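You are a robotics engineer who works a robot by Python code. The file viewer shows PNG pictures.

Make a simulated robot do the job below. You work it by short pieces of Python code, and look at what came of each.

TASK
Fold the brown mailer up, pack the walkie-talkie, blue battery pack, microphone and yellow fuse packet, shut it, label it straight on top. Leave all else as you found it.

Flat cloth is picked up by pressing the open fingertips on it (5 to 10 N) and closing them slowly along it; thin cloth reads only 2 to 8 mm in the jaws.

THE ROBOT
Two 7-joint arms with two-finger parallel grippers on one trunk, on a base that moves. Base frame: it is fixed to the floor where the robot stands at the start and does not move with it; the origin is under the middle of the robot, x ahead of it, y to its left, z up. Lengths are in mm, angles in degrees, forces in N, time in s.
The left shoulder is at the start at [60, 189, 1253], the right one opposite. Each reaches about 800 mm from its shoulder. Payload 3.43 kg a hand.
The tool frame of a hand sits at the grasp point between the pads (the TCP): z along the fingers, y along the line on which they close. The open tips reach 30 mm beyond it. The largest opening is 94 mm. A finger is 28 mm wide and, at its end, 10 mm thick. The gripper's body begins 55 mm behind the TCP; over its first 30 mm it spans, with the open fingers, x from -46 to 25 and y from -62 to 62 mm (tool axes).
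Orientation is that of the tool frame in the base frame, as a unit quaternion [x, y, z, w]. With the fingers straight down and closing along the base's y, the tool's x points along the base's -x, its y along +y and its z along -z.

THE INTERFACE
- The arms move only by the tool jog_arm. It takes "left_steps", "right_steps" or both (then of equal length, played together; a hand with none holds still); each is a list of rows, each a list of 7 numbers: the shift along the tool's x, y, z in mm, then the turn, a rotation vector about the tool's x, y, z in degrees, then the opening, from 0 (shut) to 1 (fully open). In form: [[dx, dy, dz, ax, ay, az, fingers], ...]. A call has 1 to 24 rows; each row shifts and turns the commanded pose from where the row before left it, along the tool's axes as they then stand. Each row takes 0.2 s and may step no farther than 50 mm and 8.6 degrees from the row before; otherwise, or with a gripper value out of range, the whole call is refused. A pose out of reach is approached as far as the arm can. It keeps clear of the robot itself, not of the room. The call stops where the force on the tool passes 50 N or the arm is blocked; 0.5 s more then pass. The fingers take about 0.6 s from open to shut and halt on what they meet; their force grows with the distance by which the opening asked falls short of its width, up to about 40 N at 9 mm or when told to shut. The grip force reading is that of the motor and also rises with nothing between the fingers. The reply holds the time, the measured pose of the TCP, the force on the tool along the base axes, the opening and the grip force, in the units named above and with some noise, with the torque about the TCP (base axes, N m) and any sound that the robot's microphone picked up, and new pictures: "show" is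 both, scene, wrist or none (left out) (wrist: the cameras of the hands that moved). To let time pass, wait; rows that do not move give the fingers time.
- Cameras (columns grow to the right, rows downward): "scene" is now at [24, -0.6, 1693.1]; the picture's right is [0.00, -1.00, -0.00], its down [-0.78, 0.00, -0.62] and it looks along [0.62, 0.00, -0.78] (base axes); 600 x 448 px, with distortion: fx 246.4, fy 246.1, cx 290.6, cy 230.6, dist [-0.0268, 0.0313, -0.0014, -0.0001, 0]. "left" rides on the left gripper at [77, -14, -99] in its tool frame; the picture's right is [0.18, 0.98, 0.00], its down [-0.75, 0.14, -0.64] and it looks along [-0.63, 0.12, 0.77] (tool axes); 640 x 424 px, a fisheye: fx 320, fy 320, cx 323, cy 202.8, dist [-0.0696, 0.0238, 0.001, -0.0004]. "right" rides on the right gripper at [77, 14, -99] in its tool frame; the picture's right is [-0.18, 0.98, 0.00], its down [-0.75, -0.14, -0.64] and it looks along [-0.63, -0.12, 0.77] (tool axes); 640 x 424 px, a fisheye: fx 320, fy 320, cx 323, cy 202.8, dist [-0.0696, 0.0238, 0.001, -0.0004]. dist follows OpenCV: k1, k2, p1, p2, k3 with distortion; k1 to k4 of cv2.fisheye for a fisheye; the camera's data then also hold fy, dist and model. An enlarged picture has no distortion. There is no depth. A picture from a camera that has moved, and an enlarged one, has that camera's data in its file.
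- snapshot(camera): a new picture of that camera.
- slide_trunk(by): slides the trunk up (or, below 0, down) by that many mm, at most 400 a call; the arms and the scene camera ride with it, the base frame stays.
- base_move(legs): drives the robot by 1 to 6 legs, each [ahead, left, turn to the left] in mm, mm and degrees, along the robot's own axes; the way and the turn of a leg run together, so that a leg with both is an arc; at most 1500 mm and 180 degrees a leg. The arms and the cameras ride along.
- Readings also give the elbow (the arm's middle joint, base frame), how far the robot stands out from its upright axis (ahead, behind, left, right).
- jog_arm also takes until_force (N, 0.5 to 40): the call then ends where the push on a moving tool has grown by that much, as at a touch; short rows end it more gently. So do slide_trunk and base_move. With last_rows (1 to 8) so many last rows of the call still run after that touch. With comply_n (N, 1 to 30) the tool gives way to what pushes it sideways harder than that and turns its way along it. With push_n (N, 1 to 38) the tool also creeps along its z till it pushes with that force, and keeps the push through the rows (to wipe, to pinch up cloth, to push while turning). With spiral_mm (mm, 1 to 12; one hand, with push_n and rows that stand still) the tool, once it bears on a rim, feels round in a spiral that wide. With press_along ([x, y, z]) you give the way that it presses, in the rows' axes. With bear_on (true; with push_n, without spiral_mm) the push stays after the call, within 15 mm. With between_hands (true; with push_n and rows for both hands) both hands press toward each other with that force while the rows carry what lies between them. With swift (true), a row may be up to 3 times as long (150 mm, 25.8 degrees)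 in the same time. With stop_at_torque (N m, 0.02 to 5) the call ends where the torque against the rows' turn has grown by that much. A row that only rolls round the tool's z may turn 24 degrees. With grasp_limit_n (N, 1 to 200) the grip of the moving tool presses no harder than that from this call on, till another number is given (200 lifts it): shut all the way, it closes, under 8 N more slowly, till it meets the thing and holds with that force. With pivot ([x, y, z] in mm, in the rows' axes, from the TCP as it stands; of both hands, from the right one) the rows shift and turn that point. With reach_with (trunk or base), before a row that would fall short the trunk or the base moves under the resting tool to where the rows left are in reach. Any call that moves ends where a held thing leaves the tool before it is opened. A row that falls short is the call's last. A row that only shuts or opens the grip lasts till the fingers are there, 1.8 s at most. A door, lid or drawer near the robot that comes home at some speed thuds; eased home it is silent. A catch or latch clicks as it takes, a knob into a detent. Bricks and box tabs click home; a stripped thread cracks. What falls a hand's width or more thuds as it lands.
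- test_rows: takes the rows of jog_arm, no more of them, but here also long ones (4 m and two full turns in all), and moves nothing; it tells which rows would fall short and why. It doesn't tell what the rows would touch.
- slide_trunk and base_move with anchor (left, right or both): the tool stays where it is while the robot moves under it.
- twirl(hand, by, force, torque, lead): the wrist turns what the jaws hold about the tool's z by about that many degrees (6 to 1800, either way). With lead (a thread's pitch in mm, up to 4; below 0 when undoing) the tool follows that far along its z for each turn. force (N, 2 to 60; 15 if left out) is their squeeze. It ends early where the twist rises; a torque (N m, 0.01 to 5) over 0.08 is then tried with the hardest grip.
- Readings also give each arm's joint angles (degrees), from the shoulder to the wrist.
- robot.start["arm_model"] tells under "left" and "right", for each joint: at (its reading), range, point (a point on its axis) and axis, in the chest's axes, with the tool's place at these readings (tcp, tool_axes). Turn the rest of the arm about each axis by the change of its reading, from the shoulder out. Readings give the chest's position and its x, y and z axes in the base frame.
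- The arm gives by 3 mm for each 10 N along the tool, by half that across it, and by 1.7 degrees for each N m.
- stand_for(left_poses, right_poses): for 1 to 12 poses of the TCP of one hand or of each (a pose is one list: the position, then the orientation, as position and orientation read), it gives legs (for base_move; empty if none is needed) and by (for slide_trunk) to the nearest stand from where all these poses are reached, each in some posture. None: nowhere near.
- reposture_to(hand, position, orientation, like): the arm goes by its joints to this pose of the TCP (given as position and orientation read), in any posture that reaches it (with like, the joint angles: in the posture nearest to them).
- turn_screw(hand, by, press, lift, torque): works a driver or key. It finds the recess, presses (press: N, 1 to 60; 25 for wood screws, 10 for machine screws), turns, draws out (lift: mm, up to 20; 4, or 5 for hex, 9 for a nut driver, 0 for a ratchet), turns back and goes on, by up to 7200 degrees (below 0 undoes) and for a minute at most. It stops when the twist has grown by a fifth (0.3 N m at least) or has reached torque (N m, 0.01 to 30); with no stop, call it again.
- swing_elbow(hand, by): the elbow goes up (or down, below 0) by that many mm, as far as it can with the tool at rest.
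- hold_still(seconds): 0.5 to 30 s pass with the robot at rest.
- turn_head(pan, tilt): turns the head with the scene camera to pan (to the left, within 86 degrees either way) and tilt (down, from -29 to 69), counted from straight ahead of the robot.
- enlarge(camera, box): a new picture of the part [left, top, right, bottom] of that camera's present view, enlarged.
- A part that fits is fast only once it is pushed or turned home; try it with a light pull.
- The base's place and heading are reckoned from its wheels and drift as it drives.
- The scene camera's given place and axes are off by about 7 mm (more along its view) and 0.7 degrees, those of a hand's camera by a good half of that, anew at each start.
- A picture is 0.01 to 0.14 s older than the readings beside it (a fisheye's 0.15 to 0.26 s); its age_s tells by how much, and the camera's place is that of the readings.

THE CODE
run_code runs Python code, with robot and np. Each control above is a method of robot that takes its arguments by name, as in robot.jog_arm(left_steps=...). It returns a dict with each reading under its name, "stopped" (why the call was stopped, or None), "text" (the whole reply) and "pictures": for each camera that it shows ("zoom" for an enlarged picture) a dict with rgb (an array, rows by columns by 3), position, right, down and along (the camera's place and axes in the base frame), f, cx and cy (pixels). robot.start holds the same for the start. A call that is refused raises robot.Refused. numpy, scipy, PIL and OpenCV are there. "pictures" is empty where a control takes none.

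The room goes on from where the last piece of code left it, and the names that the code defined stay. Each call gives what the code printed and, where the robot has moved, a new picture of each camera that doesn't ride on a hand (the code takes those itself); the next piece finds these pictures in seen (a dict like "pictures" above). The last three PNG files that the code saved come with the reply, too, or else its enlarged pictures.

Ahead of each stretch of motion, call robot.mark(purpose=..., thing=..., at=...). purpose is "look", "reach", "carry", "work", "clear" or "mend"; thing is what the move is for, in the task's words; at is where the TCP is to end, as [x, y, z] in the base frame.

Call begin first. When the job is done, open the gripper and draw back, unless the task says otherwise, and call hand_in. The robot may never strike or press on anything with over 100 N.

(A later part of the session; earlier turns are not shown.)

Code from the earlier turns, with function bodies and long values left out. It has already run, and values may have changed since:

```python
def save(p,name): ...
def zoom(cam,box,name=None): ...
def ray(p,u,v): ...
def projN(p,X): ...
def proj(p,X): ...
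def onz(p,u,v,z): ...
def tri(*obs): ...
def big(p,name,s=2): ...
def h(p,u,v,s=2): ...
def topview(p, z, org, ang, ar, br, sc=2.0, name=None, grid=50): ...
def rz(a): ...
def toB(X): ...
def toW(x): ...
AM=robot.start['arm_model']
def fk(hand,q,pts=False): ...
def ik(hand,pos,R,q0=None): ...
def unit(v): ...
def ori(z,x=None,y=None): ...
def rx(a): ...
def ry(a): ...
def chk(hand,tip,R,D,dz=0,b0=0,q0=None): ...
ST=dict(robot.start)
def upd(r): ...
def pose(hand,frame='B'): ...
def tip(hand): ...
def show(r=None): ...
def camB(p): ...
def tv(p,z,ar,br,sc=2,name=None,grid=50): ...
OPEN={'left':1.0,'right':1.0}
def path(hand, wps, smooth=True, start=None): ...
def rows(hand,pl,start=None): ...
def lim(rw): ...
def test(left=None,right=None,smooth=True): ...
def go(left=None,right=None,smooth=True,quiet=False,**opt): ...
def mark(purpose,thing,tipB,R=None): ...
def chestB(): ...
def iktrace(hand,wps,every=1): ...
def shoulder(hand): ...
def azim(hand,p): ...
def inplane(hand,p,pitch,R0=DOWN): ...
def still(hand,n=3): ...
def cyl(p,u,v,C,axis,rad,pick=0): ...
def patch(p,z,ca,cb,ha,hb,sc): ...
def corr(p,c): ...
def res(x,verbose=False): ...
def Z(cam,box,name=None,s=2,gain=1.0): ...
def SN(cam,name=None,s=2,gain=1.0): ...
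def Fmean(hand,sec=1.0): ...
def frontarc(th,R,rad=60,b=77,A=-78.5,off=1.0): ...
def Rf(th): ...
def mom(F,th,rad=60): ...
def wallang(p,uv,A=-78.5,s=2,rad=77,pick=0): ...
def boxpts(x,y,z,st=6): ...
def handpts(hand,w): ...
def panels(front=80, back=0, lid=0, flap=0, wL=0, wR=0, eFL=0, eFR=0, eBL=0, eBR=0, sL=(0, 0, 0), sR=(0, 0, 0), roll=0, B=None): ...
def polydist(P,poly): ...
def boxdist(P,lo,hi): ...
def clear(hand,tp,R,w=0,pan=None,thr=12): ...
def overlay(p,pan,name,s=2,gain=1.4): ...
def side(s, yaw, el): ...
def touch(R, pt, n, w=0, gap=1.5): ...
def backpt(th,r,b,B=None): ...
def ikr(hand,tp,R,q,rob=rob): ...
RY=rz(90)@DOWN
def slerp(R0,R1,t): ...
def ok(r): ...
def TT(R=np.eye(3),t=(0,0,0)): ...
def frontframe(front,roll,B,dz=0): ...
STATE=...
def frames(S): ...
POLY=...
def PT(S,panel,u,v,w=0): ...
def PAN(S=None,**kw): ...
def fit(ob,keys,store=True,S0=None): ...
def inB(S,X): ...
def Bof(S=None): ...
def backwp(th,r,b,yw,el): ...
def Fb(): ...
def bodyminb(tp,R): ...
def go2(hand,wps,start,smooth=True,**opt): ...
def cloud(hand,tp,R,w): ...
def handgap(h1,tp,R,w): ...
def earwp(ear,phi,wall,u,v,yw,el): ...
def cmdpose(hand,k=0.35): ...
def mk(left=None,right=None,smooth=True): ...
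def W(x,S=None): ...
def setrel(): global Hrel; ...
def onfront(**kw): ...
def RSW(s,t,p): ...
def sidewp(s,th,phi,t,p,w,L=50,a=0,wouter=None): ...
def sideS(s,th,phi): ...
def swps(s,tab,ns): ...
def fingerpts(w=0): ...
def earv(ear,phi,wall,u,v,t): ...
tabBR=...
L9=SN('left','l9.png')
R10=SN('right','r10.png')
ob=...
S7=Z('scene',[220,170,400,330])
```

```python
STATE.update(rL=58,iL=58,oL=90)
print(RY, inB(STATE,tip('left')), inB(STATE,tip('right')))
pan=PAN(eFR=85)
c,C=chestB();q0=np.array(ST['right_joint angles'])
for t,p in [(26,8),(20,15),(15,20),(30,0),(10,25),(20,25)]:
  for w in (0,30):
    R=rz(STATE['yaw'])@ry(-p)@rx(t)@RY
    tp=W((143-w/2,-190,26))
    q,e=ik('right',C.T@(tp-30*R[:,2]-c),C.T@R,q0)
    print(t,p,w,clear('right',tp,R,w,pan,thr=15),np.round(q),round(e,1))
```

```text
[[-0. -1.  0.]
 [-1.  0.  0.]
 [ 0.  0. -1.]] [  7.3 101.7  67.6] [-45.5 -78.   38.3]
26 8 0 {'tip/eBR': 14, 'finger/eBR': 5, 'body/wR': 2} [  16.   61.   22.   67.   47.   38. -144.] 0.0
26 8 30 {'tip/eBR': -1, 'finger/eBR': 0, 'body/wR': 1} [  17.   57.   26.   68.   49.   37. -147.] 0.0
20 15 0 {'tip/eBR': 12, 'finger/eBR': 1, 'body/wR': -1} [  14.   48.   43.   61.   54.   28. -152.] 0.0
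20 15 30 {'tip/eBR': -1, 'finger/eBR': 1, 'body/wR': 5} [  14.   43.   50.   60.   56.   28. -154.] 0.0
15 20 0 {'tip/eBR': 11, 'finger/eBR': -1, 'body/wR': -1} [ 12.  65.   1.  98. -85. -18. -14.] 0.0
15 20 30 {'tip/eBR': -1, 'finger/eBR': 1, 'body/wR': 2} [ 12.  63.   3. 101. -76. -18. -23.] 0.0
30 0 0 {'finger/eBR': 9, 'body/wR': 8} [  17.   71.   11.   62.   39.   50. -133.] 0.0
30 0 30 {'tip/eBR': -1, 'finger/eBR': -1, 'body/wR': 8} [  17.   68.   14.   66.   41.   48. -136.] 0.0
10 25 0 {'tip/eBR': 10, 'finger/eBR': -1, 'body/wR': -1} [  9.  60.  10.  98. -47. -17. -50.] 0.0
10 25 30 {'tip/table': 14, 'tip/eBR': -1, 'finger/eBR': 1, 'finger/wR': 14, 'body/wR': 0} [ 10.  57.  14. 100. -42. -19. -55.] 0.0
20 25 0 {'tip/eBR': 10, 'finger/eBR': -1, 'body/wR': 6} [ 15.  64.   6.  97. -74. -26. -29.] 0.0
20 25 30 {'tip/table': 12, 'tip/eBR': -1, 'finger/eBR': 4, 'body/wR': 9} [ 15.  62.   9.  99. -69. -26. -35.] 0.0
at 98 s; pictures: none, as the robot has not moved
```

```python
for row in [(90,116,2,30,60,50,8,132),(90,122,2,30,60,50,8,132),(90,130,1,30,50,50,8,131),(90,140,0,30,45,50,8,131),(90,160,0,30,30,50,8,130.5),(90,175,0,30,30,50,8,130.5)]:
    tp,R,w=sidewp(1,*row);print(row[:2],np.round(inB(STATE,tp),1),np.round(tp,1),round(w,1))
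print('now',np.round(inB(STATE,tip('left')),1),np.round(inB(STATE,cmdpose('left')[0]+30*cmdpose('left')[1][:,2]),1),ST['left_gripper_width'],OPEN)
for phi in (150,156,163):
    tp,R=earv('eFR',phi,79,32,58,0);print(phi,np.round(tp,1),np.round(inB(STATE,tp),1))
print('tabBR' in globals() and tabBR)
print([ (j,r) for j,r in enumerate(AM['right']['range'])])
for t,p in [(26,0),(26,5),(30,0),(30,5),(34,0),(24,10)]:
  for z in (26,34,42):
    R=rz(STATE['yaw'])@ry(-p)@rx(t)@RY
    tp=W((143,-188,z))
    q,e=ik('right',C.T@(tp-30*R[:,2]-c),C.T@R,q0)
    print(t,p,z,clear('right',tp,R,0,pan,thr=25),np.round(q),round(e,1))
```

```text
(90, 116) [  8.2 104.   69.2] [-0.9 79.4 69.7] 56.1
(90, 122) [  8.2 105.   64.2] [-0.9 80.4 64.7] 54.1
(90, 130) [  8.2 106.3  58.4] [-0.8 81.8 58.9] 49.4
(90, 140) [  8.1 109.2  51.9] [-0.7 84.6 52.4] 43.7
(90, 160) [  8.1 116.1  41.1] [-0.3 91.5 41.6] 28.9
(90, 175) [  8.1 122.3  33.2] [ 0.1 97.7 33.7] 16.4
now [  7.3 101.7  67.6] [  7.3 101.7  67.6] 55.6 {'left': 0.5903173405816101, 'right': 0.0}
150 [ -63.6 -105.9   40.7] [-43.2 -84.8  40.2]
156 [ -68.4 -100.8   39.8] [-48.3 -80.   39.3]
163 [-74.8 -95.6  38.5] [-55.1 -75.2  38. ]
[(-28, 74, 30, 58, 34), (0, 74, 28, 56, 32), (30, 74, 28, 54, 26), (60, 74, 28, 53, 16), (90, 74, 28, 54, 6), (118, 74, 28, 55, 0), (142, 74, 28, 57, 0), (164, 74, 28, 58, 0)]
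[(0, [-129.0, 129.0]), (1, [-18.0, 155.0]), (2, [-26.0, 95.0]), (3, [2.0, 147.0]), (4, [-164.0, 164.0]), (5, [-115.0, 55.0]), (6, [-172.0, 172.0])]
26 0 26 {'tip/table': 21, 'tip/eBR': 17, 'finger/eBR': 9, 'body/wR': 1} [  15.   69.   11.   64.   36.   47. -129.] 0.0
26 0 34 {'tip/eBR': 16, 'finger/eBR': 9, 'body/wR': 0} [  15.   68.   11.   65.   36.   47. -129.] 0.0
26 0 42 {'tip/eBR': 16, 'finger/eBR': 11, 'finger/wR': 25, 'body/wR': 0} [  15.   67.   11.   66.   36.   47. -129.] 0.0
26 5 26 {'tip/table': 20, 'tip/eBR': 15, 'finger/eBR': 7, 'body/wR': 0} [  16.   64.   17.   67.   43.   41. -138.] 0.0
26 5 34 {'tip/eBR': 14, 'finger/eBR': 7, 'body/wR': -1} [  16.   63.   17.   68.   42.   41. -138.] 0.0
26 5 42 {'tip/eBR': 15, 'finger/eBR': 9, 'finger/wR': 25, 'body/wR': 0} [  16.   62.   17.   69.   42.   42. -138.] 0.0
30 0 26 {'tip/table': 20, 'tip/eBR': 17, 'finger/eBR': 9, 'body/wR': 6} [  17.   71.   11.   62.   39.   50. -133.] 0.0
30 0 34 {'tip/eBR': 16, 'finger/eBR': 9, 'body/wR': 5} [  17.   70.   11.   63.   39.   51. -133.] 0.0
30 0 42 {'tip/eBR': 16, 'finger/eBR': 11, 'body/wR': 5} [  17.   69.   11.   64.   39.   51. -132.] 0.0
30 5 26 {'tip/table': 19, 'tip/eBR': 15, 'finger/eBR': 6, 'body/wR': 6} [  17.   66.   16.   65.   45.   45. -142.] 0.0
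30 5 34 {'tip/eBR': 14, 'finger/eBR': 7, 'body/wR': 5} [  17.   65.   16.   66.   45.   45. -141.] 0.0
30 5 42 {'tip/eBR': 15, 'finger/eBR': 9, 'body/wR': 5} [  17.   64.   16.   67.   45.   46. -141.] 0.0
34 0 26 {'tip/table': 19, 'tip/eBR': 17, 'finger/eBR': 9, 'body/wR': 13} [  18.   81.   -6.   71.   43.   53. -137.] 0.0
34 0 34 {'tip/eBR': 16, 'finger/eBR': 9, 'body/wR': 12} [  18.   82.  -11.   74.   43.   53. -137.] 0.3
34 0 42 {'tip/eBR': 16, 'finger/eBR': 11, 'body/wR': 12} [  18.   81.  -12.   76.   43.   53. -137.] 0.9
24 10 26 {'tip/table': 20, 'tip/eBR': 14, 'finger/eBR': 4, 'body/wR': 0} [  15.   57.   27.   67.   49.   35. -146.] 0.0
24 10 34 {'tip/eBR': 13, 'finger/eBR': 5, 'body/wR': 0} [  15.   56.   27.   68.   49.   35. -146.] 0.0
24 10 42 {'tip/eBR': 13, 'finger/eBR': 7, 'finger/wR': 22, 'body/wR': -1} [  15.   55.   26.   69.   48.   35. -145.] 0.0
at 98 s; pictures: none, as the robot has not moved
```

```python
for t,p,w in [(0,10,94),(8,8,94),(15,5,94),(15,8,94),(20,0,94),(20,5,94),(20,5,70),(24,5,70),(24,0,70),(12,12,94)]:
  for z in (36,):
    R=rz(STATE['yaw'])@ry(-p)@rx(t)@RY
    far=W((134,-184,z)); sy=np.sign(R[0,1]); tp=far-sy*R[:,1]*w/2
    q,e=ik('right',C.T@(tp-30*R[:,2]-c),C.T@R,q0)
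    print(t,p,w,z,np.round(inB(STATE,tp)),clear('right',tp,R,w,pan,thr=25),np.round(q),round(e,1))
```

```text
0 10 94 36 [  88. -184.   27.] {'tip/table': 19, 'tip/eBR': 13, 'tip/outR': 17, 'tip/rimR': 19, 'tip/inR': 22, 'finger/eBR': 13, 'finger/wR': 0, 'body/wR': 0} [  3.  50.  21.  94.  -2.   5. -87.] 0.0
8 8 94 36 [  87. -184.   29.] {'tip/table': 21, 'tip/eBR': 14, 'tip/outR': 19, 'tip/rimR': 20, 'tip/inR': 24, 'finger/eBR': 14, 'finger/wR': 1, 'body/wR': -1} [   7.   42.   39.   78.   33.   16. -125.] 0.0
15 5 94 36 [  87. -184.   31.] {'tip/table': 24, 'tip/eBR': 15, 'tip/outR': 22, 'tip/rimR': 24, 'finger/eBR': 15, 'finger/wR': 8, 'body/wR': 0} [  11.   46.   34.   77.   40.   25. -135.] 0.0
15 8 94 36 [  87. -184.   29.] {'tip/table': 19, 'tip/eBR': 14, 'tip/outR': 17, 'tip/rimR': 19, 'tip/inR': 23, 'finger/eBR': 14, 'finger/wR': 8, 'body/wR': 0} [  11.   41.   45.   72.   45.   23. -140.] 0.0
20 0 94 36 [  87. -184.   36.] {'tip/eBR': 17, 'finger/eBR': 17, 'finger/wR': 15, 'body/wR': 4} [  13.   54.   23.   79.   37.   34. -132.] 0.0
20 5 94 36 [  87. -184.   31.] {'tip/table': 23, 'tip/eBR': 15, 'tip/outR': 21, 'tip/rimR': 23, 'finger/eBR': 15, 'finger/wR': 15, 'body/wR': 4} [  14.   47.   35.   75.   45.   30. -142.] 0.0
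20 5 70 36 [  99. -184.   32.] {'tip/eBR': 15, 'tip/outR': 23, 'tip/rimR': 25, 'finger/eBR': 15, 'finger/wR': 15, 'body/wR': 4} [  13.   50.   30.   75.   44.   31. -140.] 0.0
24 5 70 36 [  99. -184.   32.] {'tip/table': 24, 'tip/eBR': 15, 'tip/outR': 22, 'tip/rimR': 24, 'finger/eBR': 15, 'finger/wR': 21, 'body/wR': 10} [  15.   52.   30.   74.   47.   34. -145.] 0.0
24 0 70 36 [  99. -184.   36.] {'tip/eBR': 17, 'finger/eBR': 17, 'finger/wR': 21, 'body/wR': 10} [  15.   57.   21.   75.   39.   39. -135.] 0.0
12 12 94 36 [  88. -184.   26.] {'tip/table': 13, 'tip/eBR': 13, 'tip/outR': 10, 'tip/rimR': 13, 'tip/inR': 18, 'finger/eBR': 13, 'finger/wR': 4, 'body/wR': 1} [  10.   32.   60.   64.   46.   19. -140.] 0.0
at 98 s; pictures: none, as the robot has not moved
```

```python
def earv2(ear,phi,wall,u,v,t,p):
    s=1 if ear[-1]=='L' else -1;key='back' if ear[1]=='B' else 'front'
    M=frames(dict(STATE,**{ear:phi,key:wall}))[ear];R=rz(STATE['yaw'])@ry(-p)@rx(t)@RY
    pt=(M@np.array([u if key=='back' else -u,s*v,0,1.]))[:3];n=M[:3,2]
    P=fingerpts()@R.T;k=(P@n).max();return pt-n*(k+1.5),R
tabBR=[(-28,82,30,66,30,4),(0,85,30,62,29,4),(30,88,30,60,24,5),(60,89,30,58,16,7),(90,88,30,58,8,9),(118,85,30,58,3,10),(142,82,30,58,2,10),(164,82,30,58,2,10)]
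q=q0
for r in tabBR:
    tp,R=earv2('eBR',*r)
    q,e=ik('right',C.T@(tp-30*R[:,2]-c),C.T@R,q)
    print(r[0],np.round(inB(STATE,tp)),np.round(q),round(e,1),handgap('right',tp,R,0))
    for wall in (82,91): print('    ',wall,clear('right',tp,R,0,PAN(back=wall,eBR=r[0],eFR=85),thr=14))
```

```text
-28 [ 146. -168.   20.] [  15.   68.   16.   64.   45.   45. -139.] 0.0 253
     82 {'tip/table': 14, 'tip/eBR': 12, 'finger/eBR': 1, 'body/wR': -1}
     91 {'tip/table': 14, 'finger/eBR': 9, 'body/wR': -1}
0 [ 108. -188.   27.] [  18.   60.   21.   73.   48.   41. -147.] 0.0 252
     82 {'tip/eBR': 5, 'finger/eBR': -1, 'body/wR': 10}
     91 {'tip/eBR': 14, 'finger/eBR': 6, 'body/wR': 7}
30 [  70. -188.   29.] [  17.   50.   29.   83.   54.   31. -154.] 0.0 232
     82 {'tip/eBR': 0, 'finger/eBR': -1}
     91 {'tip/eBR': 4, 'finger/eBR': 1}
60 [  40. -170.   30.] [  11.   39.   41.   88.   65.   19. -161.] 0.0 196
     82 {'tip/eBR': -1, 'finger/eBR': -1}
     91 {'tip/eBR': 0, 'finger/eBR': 0}
90 [  24. -141.   32.] [   0.   30.   51.   87.   73.    8. -160.] 0.0 153
     82 {'tip/eBR': 0, 'finger/eBR': 2}
     91 {'tip/eBR': 0, 'finger/eBR': 2}
118 [  25. -114.   35.] [  -8.   33.   45.   92.   76.    1. -155.] 0.0 117
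     82 {'tip/eBR': 0, 'finger/eBR': 0}
     91 {'tip/eBR': -1, 'finger/eBR': -1}
142 [ 38. -90.  36.] [ -12.   43.   27.  100.   79.   -1. -154.] 0.0 92
     82 {'tip/eBR': -1, 'finger/eBR': -1}
     91 {'tip/eBR': -1, 'finger/eBR': -1}
164 [ 57. -74.  34.] [ -13.   64.  -11.  116.   97.   -1. -170.] 0.2 79
     82 {'tip/eBR': -1, 'finger/eBR': -1}
     91 {'tip/back': 12, 'tip/eBR': -1, 'finger/back': 9, 'finger/lid': 12, 'finger/eBR': -1, 'body/lid': 4}
at 98 s; pictures: none, as the robot has not moved
```

```python
def RV(t,p): return rz(STATE['yaw'])@ry(-p)@rx(t)@RY
tp163,_=earv('eFR',163,79,32,58,0)
wr=[(tip('right'),RV(0,0),0,2),(tp163,RV(1,0),0,2),(tp163,RV(1,0),0,1),(W((-32,-112,40)),RV(7,1),0,3),(W((12,-165,42)),RV(17,2),0,3),(W((80,-221,38)),RV(27,3),0,3),(W((124,-222,33)),RV(30,4),0,2),(W((138,-203,30)),RV(30,4),0,2)]
wl=swps(1,[(90,122,2,30,60,50,8,132)],[3])
s=cmdpose('right')
for i,(p,R,o) in enumerate(path('right',wr,True,s)):
    tp=p+30*R[:,2]
    print(i+1,np.round(inB(STATE,tp)),clear('right',tp,R,0,{k:v for k,v in PAN().items() if k!='eFR'},thr=14))
iktrace('right',wr,2)
r=test(left=wl,right=wr)
```

```text
1 [-45. -78.  38.] {}
2 [-45. -78.  38.] {}
3 [-50. -77.  38.] {}
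4 [-55. -75.  38.] {}
5 [-55. -75.  38.] {}
6 [-51. -82.  38.] {}
7 [-42. -96.  39.] {}
8 [ -32. -112.   40.] {}
9 [ -20. -128.   40.] {}
10 [  -5. -146.   41.] {}
11 [  12. -165.   42.] {}
12 [  33. -187.   41.] {}
13 [  57. -210.   39.] {}
14 [  80. -221.   38.] {}
15 [ 105. -222.   35.] {'tip/eBR': 12}
16 [ 124. -222.   32.] {'tip/eBR': 12}
17 [ 134. -216.   31.] {'tip/eBR': 11}
18 [ 138. -203.   29.] {'tip/eBR': 10, 'finger/eBR': 5}
1 [-17.3  40.9  26.1 108.9   2.1   4.3 -73.2] 0.0
3 [-17.6  38.4  30.1 107.6   7.6   3.8 -76.4] 0.0
5 [-17.8  35.   35.8 104.9  13.5   4.1 -82.1] 0.0
7 [ -10.6   22.5   56.6   90.6   29.5    9.6 -104.9] 0.0
9 [  -0.2   18.2   65.9   80.4   37.8   16.9 -122.8] 0.0
11 [  10.6   22.3   66.2   70.7   40.8   26.8 -134.9] 0.0
13 [  19.8   34.7   58.6   58.9   39.    39.2 -139.8] 0.0
15 [  21.8   48.3   48.8   47.6   38.7   48.8 -138.5] 0.0
17 [  20.7   56.2   42.7   41.5   38.7   52.5 -135.7] 0.0
{'left_steps': (18, (np.float64(1.8), np.float64(1.1))), 'right_steps': (18, (np.float64(34.0), np.float64(3.3)))}
every row is in reach
at 98 s; pictures: scene
```

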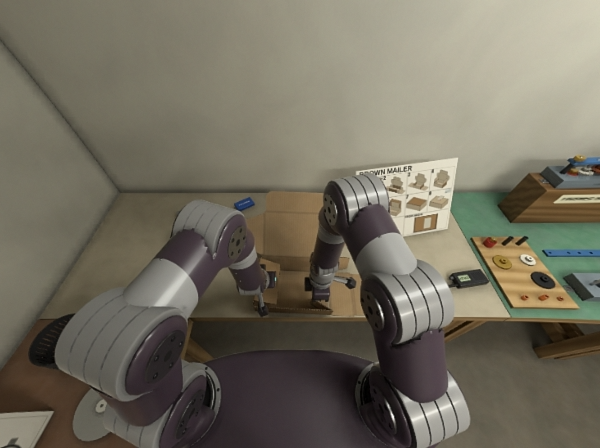

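```python
mark('work','right front ear of the mailer',tp163,RV(1,0))
r=go(left=wl,right=wr[:3])
mark('reach','right back ear of the mailer',wr[5][0],wr[5][1])
r=go(right=wr[3:6])
L10=SN('left','l10.png');R11=SN('right','r11.png');S7=Z('scene',[220,170,400,330],'s7.png',gain=1.3)
```

```text
left joints allow a turn about the tool's z of : [170.0, -180.0]
right joints allow a turn about the tool's z of : [360.0, -100.0]
left tip [ 0.4 79.7 64. ] z [0.5, -0.07, -0.86] F [-0.2 -1.   4.4] T [-0.16, -0.01, -0.01] w 54.1 1.5 q [-19.0, 16.0, 65.0, 94.0, 13.0, -26.0, 2.0]
right tip [-74.3 -96.2  37.8] z [0.01, 0.01, -1.0] F [-0.3  0.1 -0.2] T [-0.04, -0.05, -0.03] w 0.0 31.5 q [-18.0, 36.0, 34.0, 106.0, 12.0, 3.0, -81.0]
t 99.0
right joints allow a turn about the tool's z of : [320.0, -40.0]
left tip [-0.5 79.5 64.6] z [0.5, -0.07, -0.86] F [ 0.5 -0.5  2.6] T [-0.06, -0.06, 0.04] w 53.8 0.6 q [-19.0, 16.0, 65.0, 94.0, 13.0, -26.0, 2.0]
right tip [  50.5 -251.2   37.3] z [0.07, 0.45, -0.89] F [-0.1  0.  -0.6] T [0.01, 0.02, 0.0] w 0.0 31.2 q [22.0, 41.0, 55.0, 51.0, 38.0, 46.0, -140.0]
t 101.3
at 101 s; pictures: scene, l10.png, r11.png, s7.png
```

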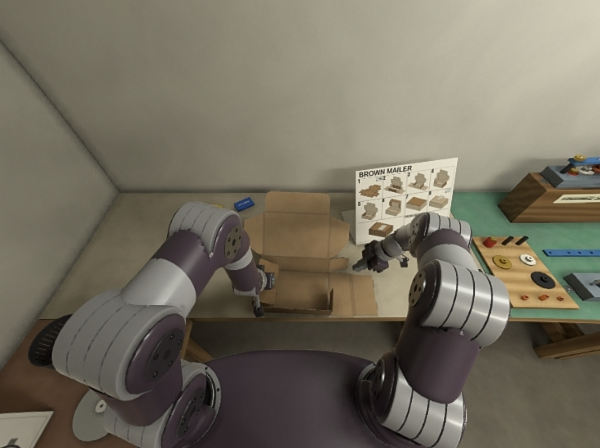

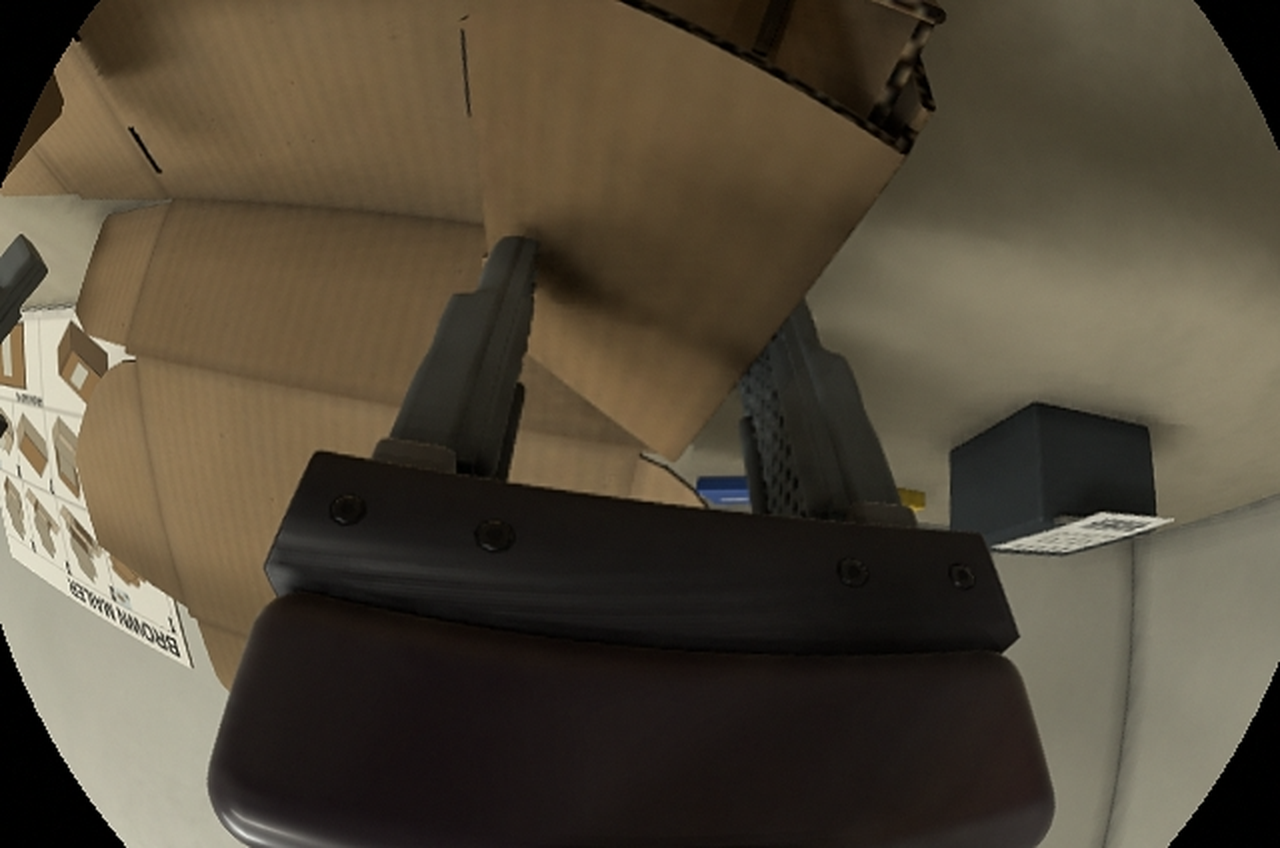

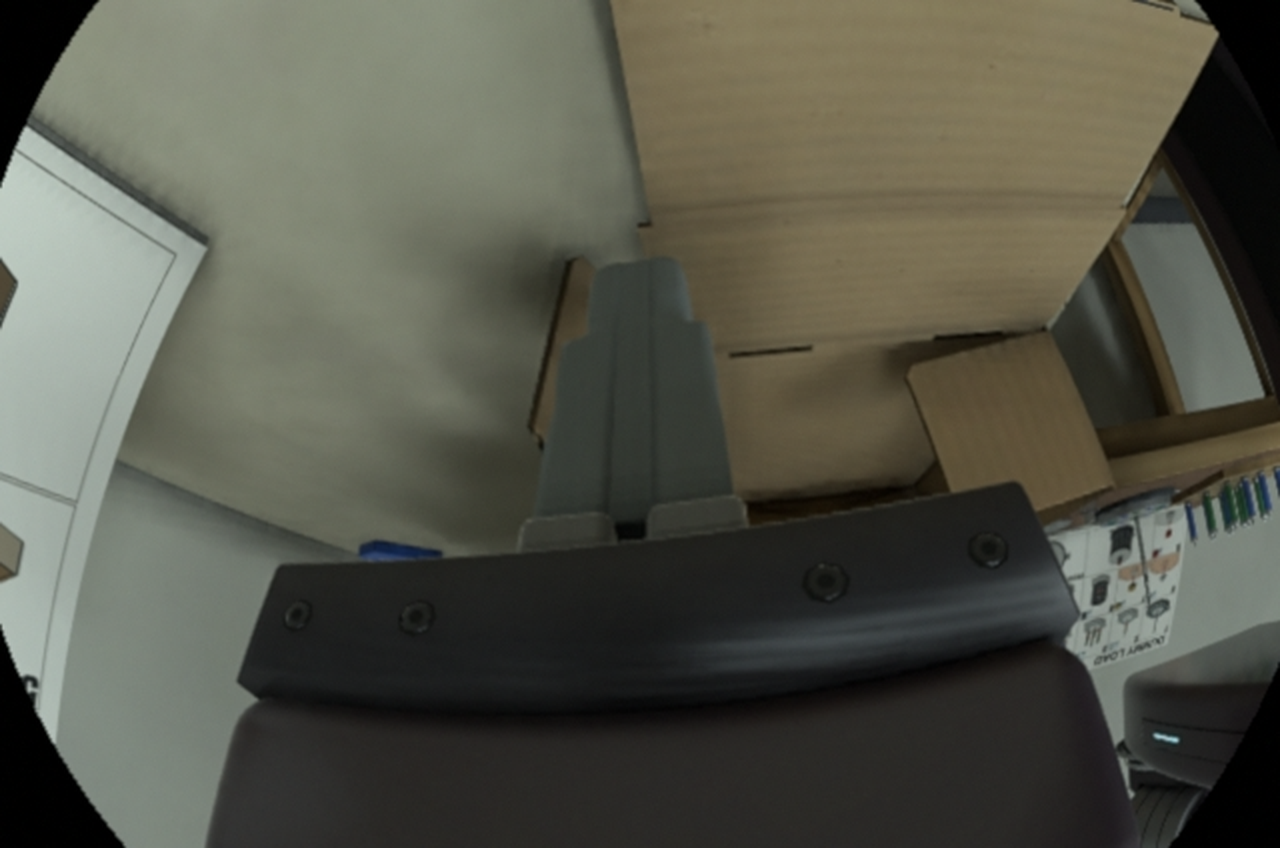

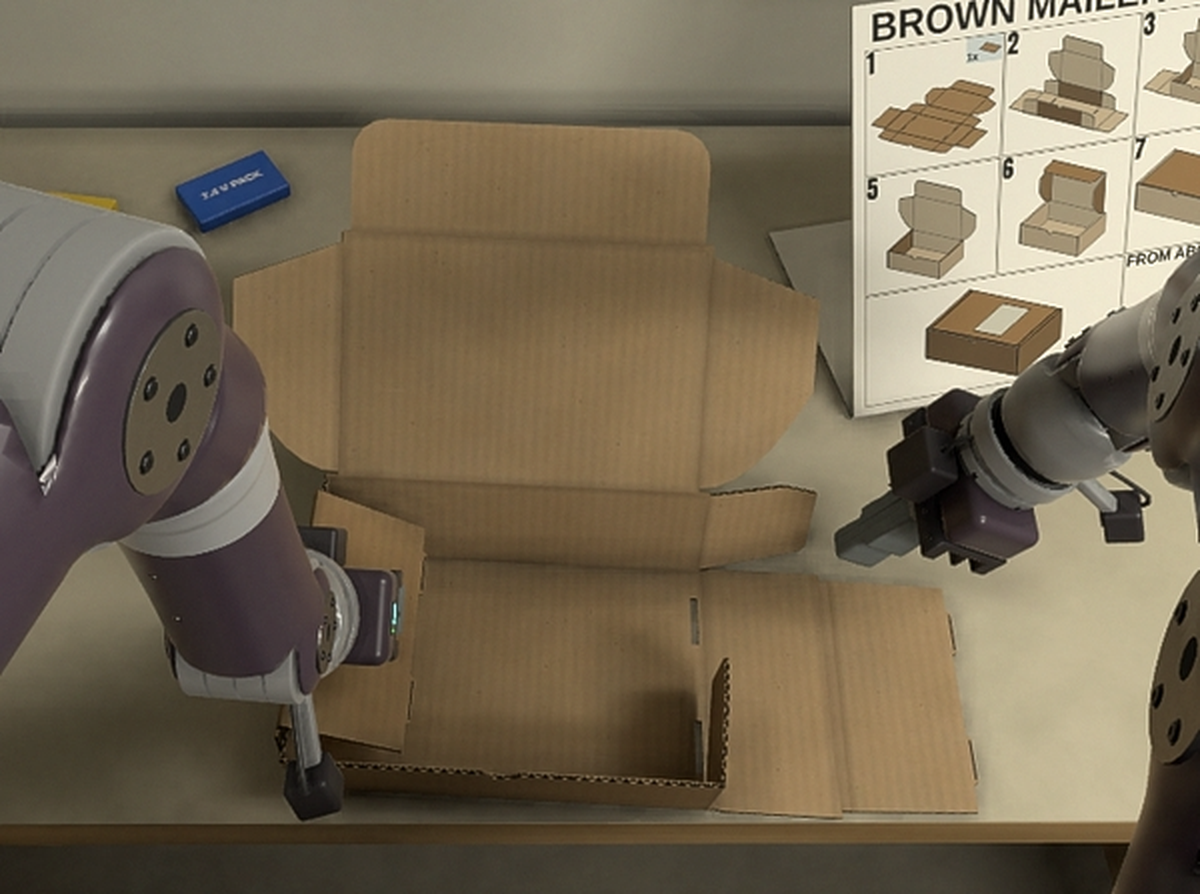

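```python
ob=[(S7,(693,598),'base',60,-121.25),(S7,(695,643),'base',26.6,-121.25),(S7,(977,812),'inR',-76,-75),(S7,(941,589),'inR',76,-75),
(R11,(730,355),'base',60,-121.25),(R11,(812,348),'base',26.6,-121.25),(R11,(934,338),'base',-26.6,-121.25),
(S7,(726,785),'front',-77.3,-125.5,0),(S7,(726,659),'eFR',-60,-75.5,0),(S7,(815,492),'eBR',60,-75.5,0),(S7,(703,491),'lid',2,-117),(S7,(708,247),'lid',160,-117),(S7,(343,233),'lid',160,117),
(L10,(132,128),'base',26.6,-121.25),(L10,(160,172),'base',60,-121.25),(L10,(906,154),'inL',-78.5,0,-1.4),(L10,(674,459),'inL',78.5,0,-1.4),(L10,(943,17),'front',-77.3,125.5,0),(L10,(640,454),'lid',2,117),
(S7,(401,750),'inL',-76,75,0),(S7,(424,527),'inL',76,75,0)]
STATE.update(eFR=88)
fit(ob,['a','b','yaw','front','back','lid','eFR','eBR','oL','iL'])
overlay(S7,PAN(),'o3.png');overlay(L10,PAN(),'o2.png')
```

```text
{'a': -16.2, 'b': -23.7, 'yaw': -3.3, 'front': 78.6, 'back': 81.7, 'lid': -40.9, 'eFR': 87.5, 'eBR': -17.5, 'oL': 85.8, 'iL': 61.6} res [0.5 0.2 0.8 1.8 1.1 1.3 1.6 1.7 0.1 0.7 3.1 1.1 1.4 2.  1.9 1.7 2.4 0.5 2.1 1.3 0.5]
at 101 s; pictures: o3.png, o2.png
```

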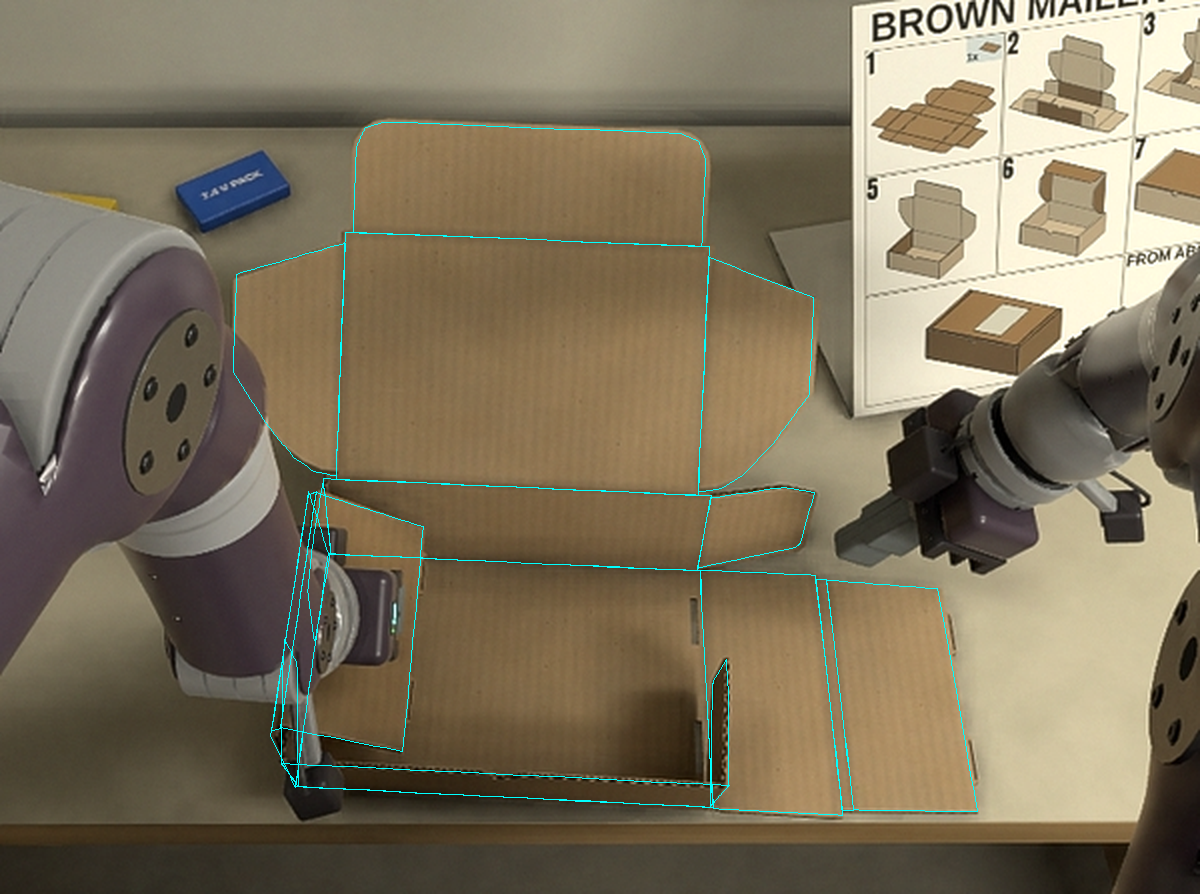

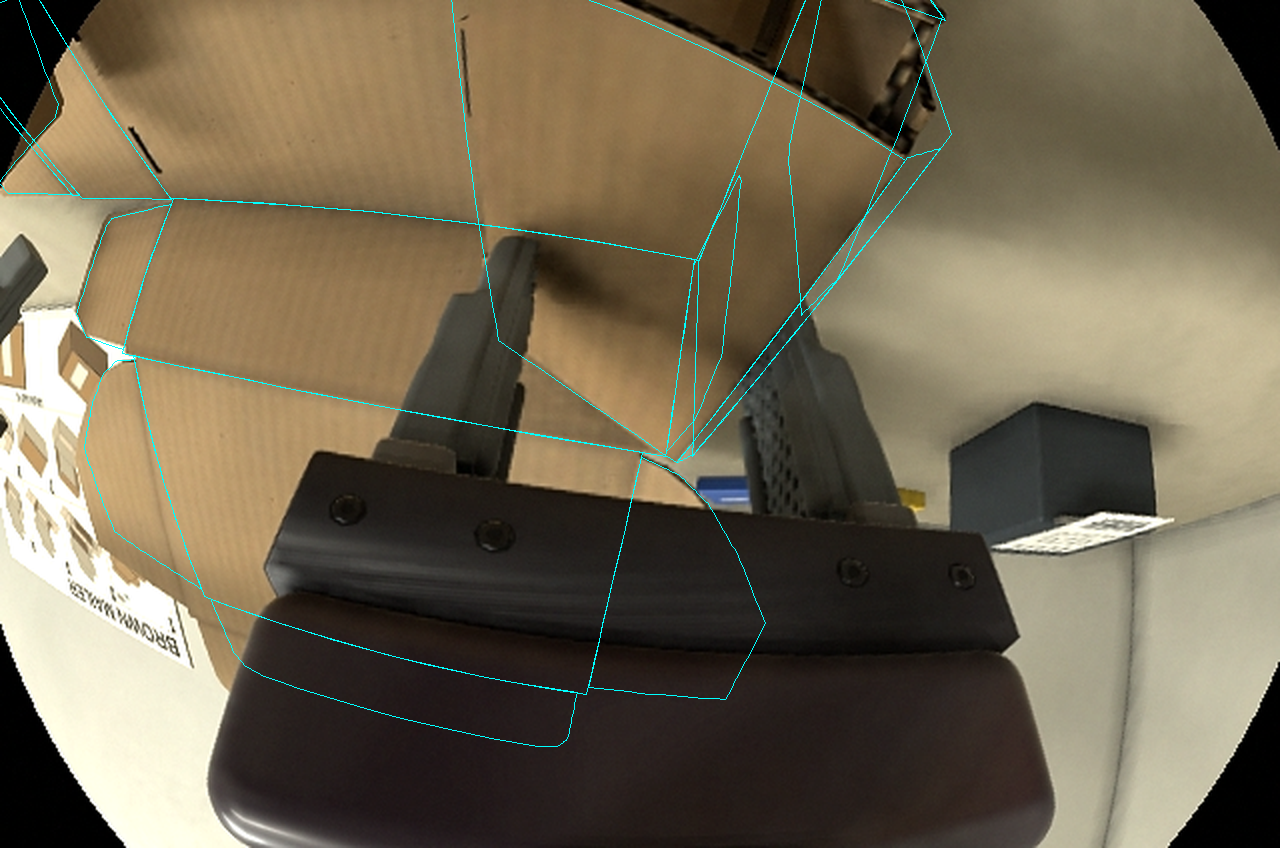

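```python
STATE.update(lid=-34)
wl=swps(1,[(90,130,1,30,50,50,8,131),(90,140,0,30,45,50,8,131),(90,160,0,30,30,50,8,130.5)],[3,3,6])
mark('work','left inner wall of the mailer',wl[-1][0],wl[-1][1])
r=go(left=wl,until_force=7);print(r['text'][:400])
L11=SN('left','l11.png');S8=Z('scene',[220,170,400,330],'s8.png',gain=1.3)
```

```text
STOPPED: stopped in row 4 (left hand): the force on the tool changed by as much as was asked; the commanded pose now lies on the row's line, as far along as the tool got
left joints allow a turn about the tool's z of : [170.0, -190.0]
stopped in row 4 (left hand) : the force on the tool changed by as much as was asked; the commanded pose now lies on the row's line, as far along as the tool got
left tip [-0.7 82.2 63.3] z [0.5, -0.06, -0.86] F [-0.6  2.3  3.9] T [-0.03, -0.01, -0.06] w 49.0 5.0 q [-20.0, 16.0, 65.0, 94.0, 15.0, -26.0, 1.0]
right tip [  51.9 -250.3   38.3] z [0.07, 0.45, -0.89] F [-0.6 -0.2  0.6] T [-0.05, -0.02, 0.03] w 0.0 31.6 q [22.0, 41.0, 56.0, 51.0, 38.0, 46.0, -140.0]
t 102.5
t: 102.5
left_position: [576.7, 292.6, 951.2]
left_orientation: [-0.105, 0.959, 0.015, 0.261]
left_contact_force: [-1.2, 2.1, 3.9]
left_ft_torque: [-0.03, -0.02, -0.06]
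left_gripper_width: 49.0
left_finger_force: 5.0
left_joint angles: [-19.7, 16.4, 64.6, 94.3, 15.2, -26.0, 0.6]
left_elbow: [415.3, 276.2, 1396.2]
right_position: [735.6, -23.5, 927.0]
right_orientation: [0.763, -0.602, -0.167, -0.1
at 102 s; pictures: scene, l11.png, s8.png
```

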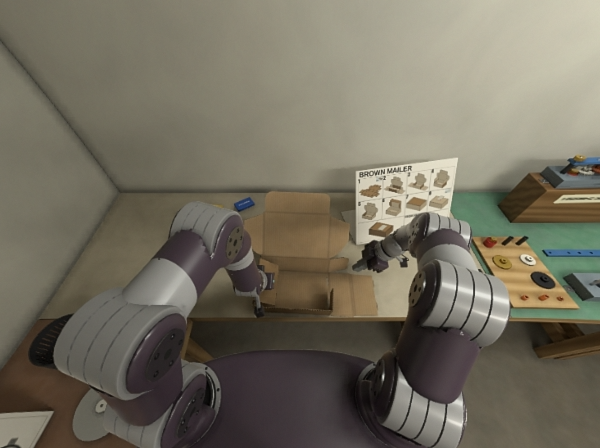

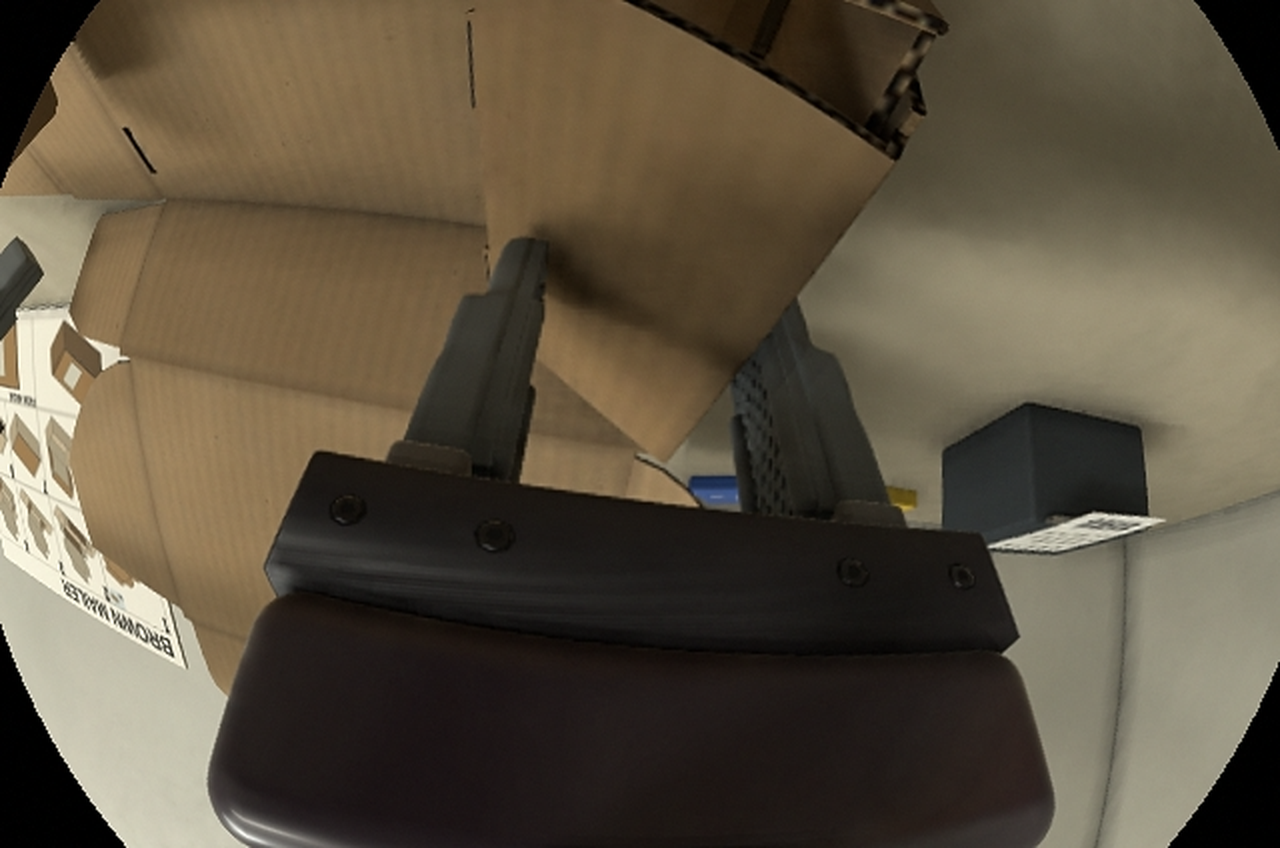

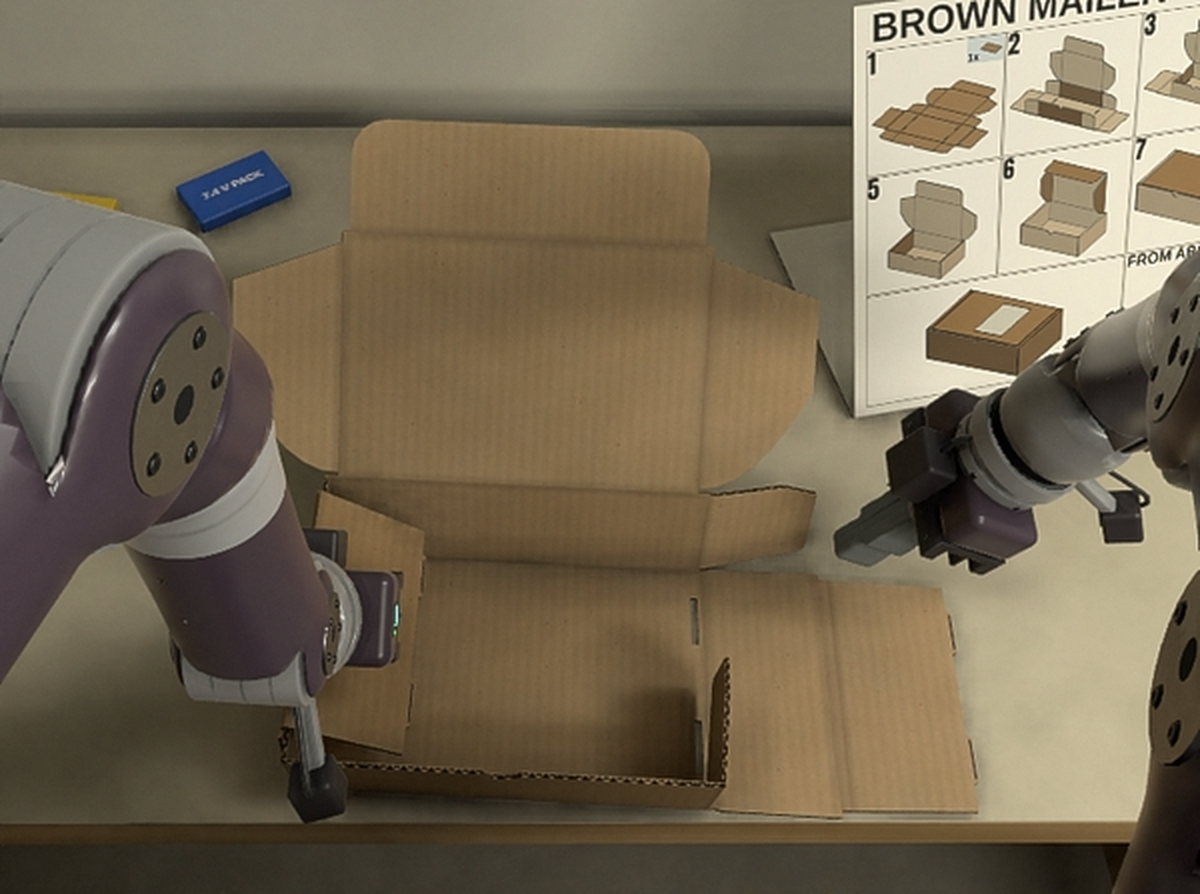

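```python
tabBR=[(0,85,30,62,29,4),(30,88,30,60,25,4),(60,89,30,58,19,4),(90,88,30,58,14,4),(118,85,30,58,11,4),(142,82,30,58,10,4),(164,82,30,58,10,4)]
wr=[(W((124,-222,33)),RV(30,4),0,3),(W((138,-203,30)),RV(30,4),0,2),(W((132,-190,28)),RV(30,4),0,1)]+[(*earv2('eBR',*r),0,2) for r in tabBR]+[(None,None,0,1)]
s=cmdpose('right')
for i,(p,R,o) in enumerate(path('right',wr,True,s)):
    tp=p+30*R[:,2]
    print(i+1,np.round(inB(STATE,tp)),clear('right',tp,R,0,{k:v for k,v in PAN(back=(82 if i<6 or i>15 else 90)).items() if k!='eBR'},thr=14))
iktrace('right',wr,2)
r=test(right=wr)
```

```text
1 [  98. -223.   36.] {}
2 [ 113. -223.   34.] {}
3 [ 124. -222.   32.] {}
4 [ 134. -215.   31.] {}
5 [ 138. -203.   30.] {}
6 [ 132. -190.   28.] {'body/wR': 7}
7 [ 122. -188.   27.] {'body/wR': 7}
8 [ 108. -188.   27.] {'body/wR': 6}
9 [  89. -188.   28.] {'body/wR': 12}
10 [  69. -187.   30.] {}
11 [  53. -181.   30.] {'body/wR': 11}
12 [  40. -169.   30.] {}
13 [  30. -156.   31.] {}
14 [  24. -140.   32.] {}
15 [  24. -126.   33.] {}
16 [  25. -113.   35.] {}
17 [  30. -101.   36.] {}
18 [ 38. -90.  36.] {}
19 [ 49. -80.  35.] {}
20 [ 56. -74.  34.] {'body/lid': 12, 'body/wR': 13}
21 [ 56. -74.  34.] {'body/lid': 12, 'body/wR': 13}
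1 [  21.9   46.6   51.4   46.7   37.8   48.7 -138.1] 0.0
3 [  21.7   53.9   45.9   41.    38.4   52.6 -136.8] 0.0
5 [  19.1   56.7   43.3   39.7   38.9   52.5 -134.3] 0.0
7 [  17.7   51.8   48.1   43.5   40.9   48.7 -136.2] 0.0
9 [  17.5   42.8   55.5   50.6   42.2   42.7 -139.5] 0.0
11 [  15.2   32.6   62.5   59.4   42.7   34.  -140.2] 0.0
13 [   8.6   25.9   65.9   66.8   42.7   25.2 -135.3] 0.0
15 [   1.4   25.1   63.2   72.    39.7   19.6 -125.9] 0.0
17 [  -3.9   27.8   57.8   74.6   34.9   17.5 -116.2] 0.0
19 [  -7.1   33.1   51.8   73.1   29.7   18.6 -107.9] 0.0
21 [  -7.7   35.    50.1   72.    28.4   19.3 -105.8] 0.0
{'right_steps': (21, (np.float64(19.7), np.float64(3.0)))}
every row is in reach
at 102 s; pictures: scene
```

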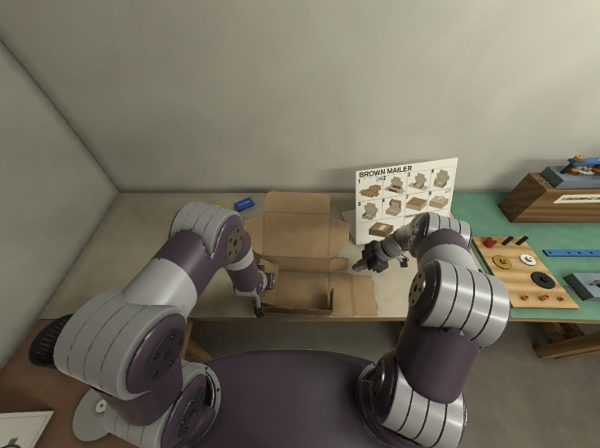

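```python
Rl=pose('left')[1];pa=(Rl.T@np.array([0,0.2,-1.]));pa/=np.linalg.norm(pa)
mark('work','hold the mailer down at its left wall',tip('left'),Rl)
try:
    r=upd(robot.jog_arm(left_steps=[[0,0,0,0,0,0,OPEN['left'] if False else ST['left_gripper_width']/94]]*3,push_n=10,bear_on=True,press_along=[float(x) for x in pa]));OPEN['left']=ST['left_gripper_width']/94;show(r)
    mark('work','right back ear of the mailer',wr[6][0],wr[6][1])
    r=go(right=wr[:7])
except robot.Refused as e: print('refused',e)
S9=Z('scene',[220,170,400,330]);overlay(S9,PAN(eBR=90),'o3.png');R12=SN('right');overlay(R12,PAN(eBR=90),'o1.png')
```

```text
left_mean force : [-0.08, 0.33, 5.58]
left_still pressing with : 10
right_mean force : [-0.07, 0.06, 0.19]
left joints allow a turn about the tool's z of : [170.0, -190.0]
left tip [-1.2 81.1 61.8] z [0.5, -0.05, -0.87] F [0.  1.1 6.1] T [-0.12, 0.04, -0.03] w 49.5 2.7 q [-20.0, 17.0, 64.0, 94.0, 16.0, -26.0, 0.0]
right tip [  51.7 -250.5   38.1] z [0.07, 0.45, -0.89] F [-1.3  0.5  0.5] T [0.01, 0.05, 0.01] w 0.0 31.8 q [22.0, 41.0, 56.0, 51.0, 38.0, 46.0, -140.0]
t 103.3
left_still pressing with : 10
right joints allow a turn about the tool's z of : [350.0, -50.0]
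left tip [-1.7 83.  52.3] z [0.5, -0.05, -0.86] F [ 1.7 -0.2  6. ] T [-0.14, -0.02, -0.01] w 49.5 2.6 q [-19.0, 19.0, 66.0, 92.0, 15.0, -27.0, 1.0]
right tip [  -0.3 -163.4   31.6] z [0.08, 0.24, -0.97] F [-0.3 -1.  -0.4] T [-0.02, -0.02, -0.02] w 0.0 31.1 q [4.0, 25.0, 64.0, 72.0, 43.0, 21.0, -132.0]
t 107.3
at 107 s; pictures: scene, o3.png, o1.png
```

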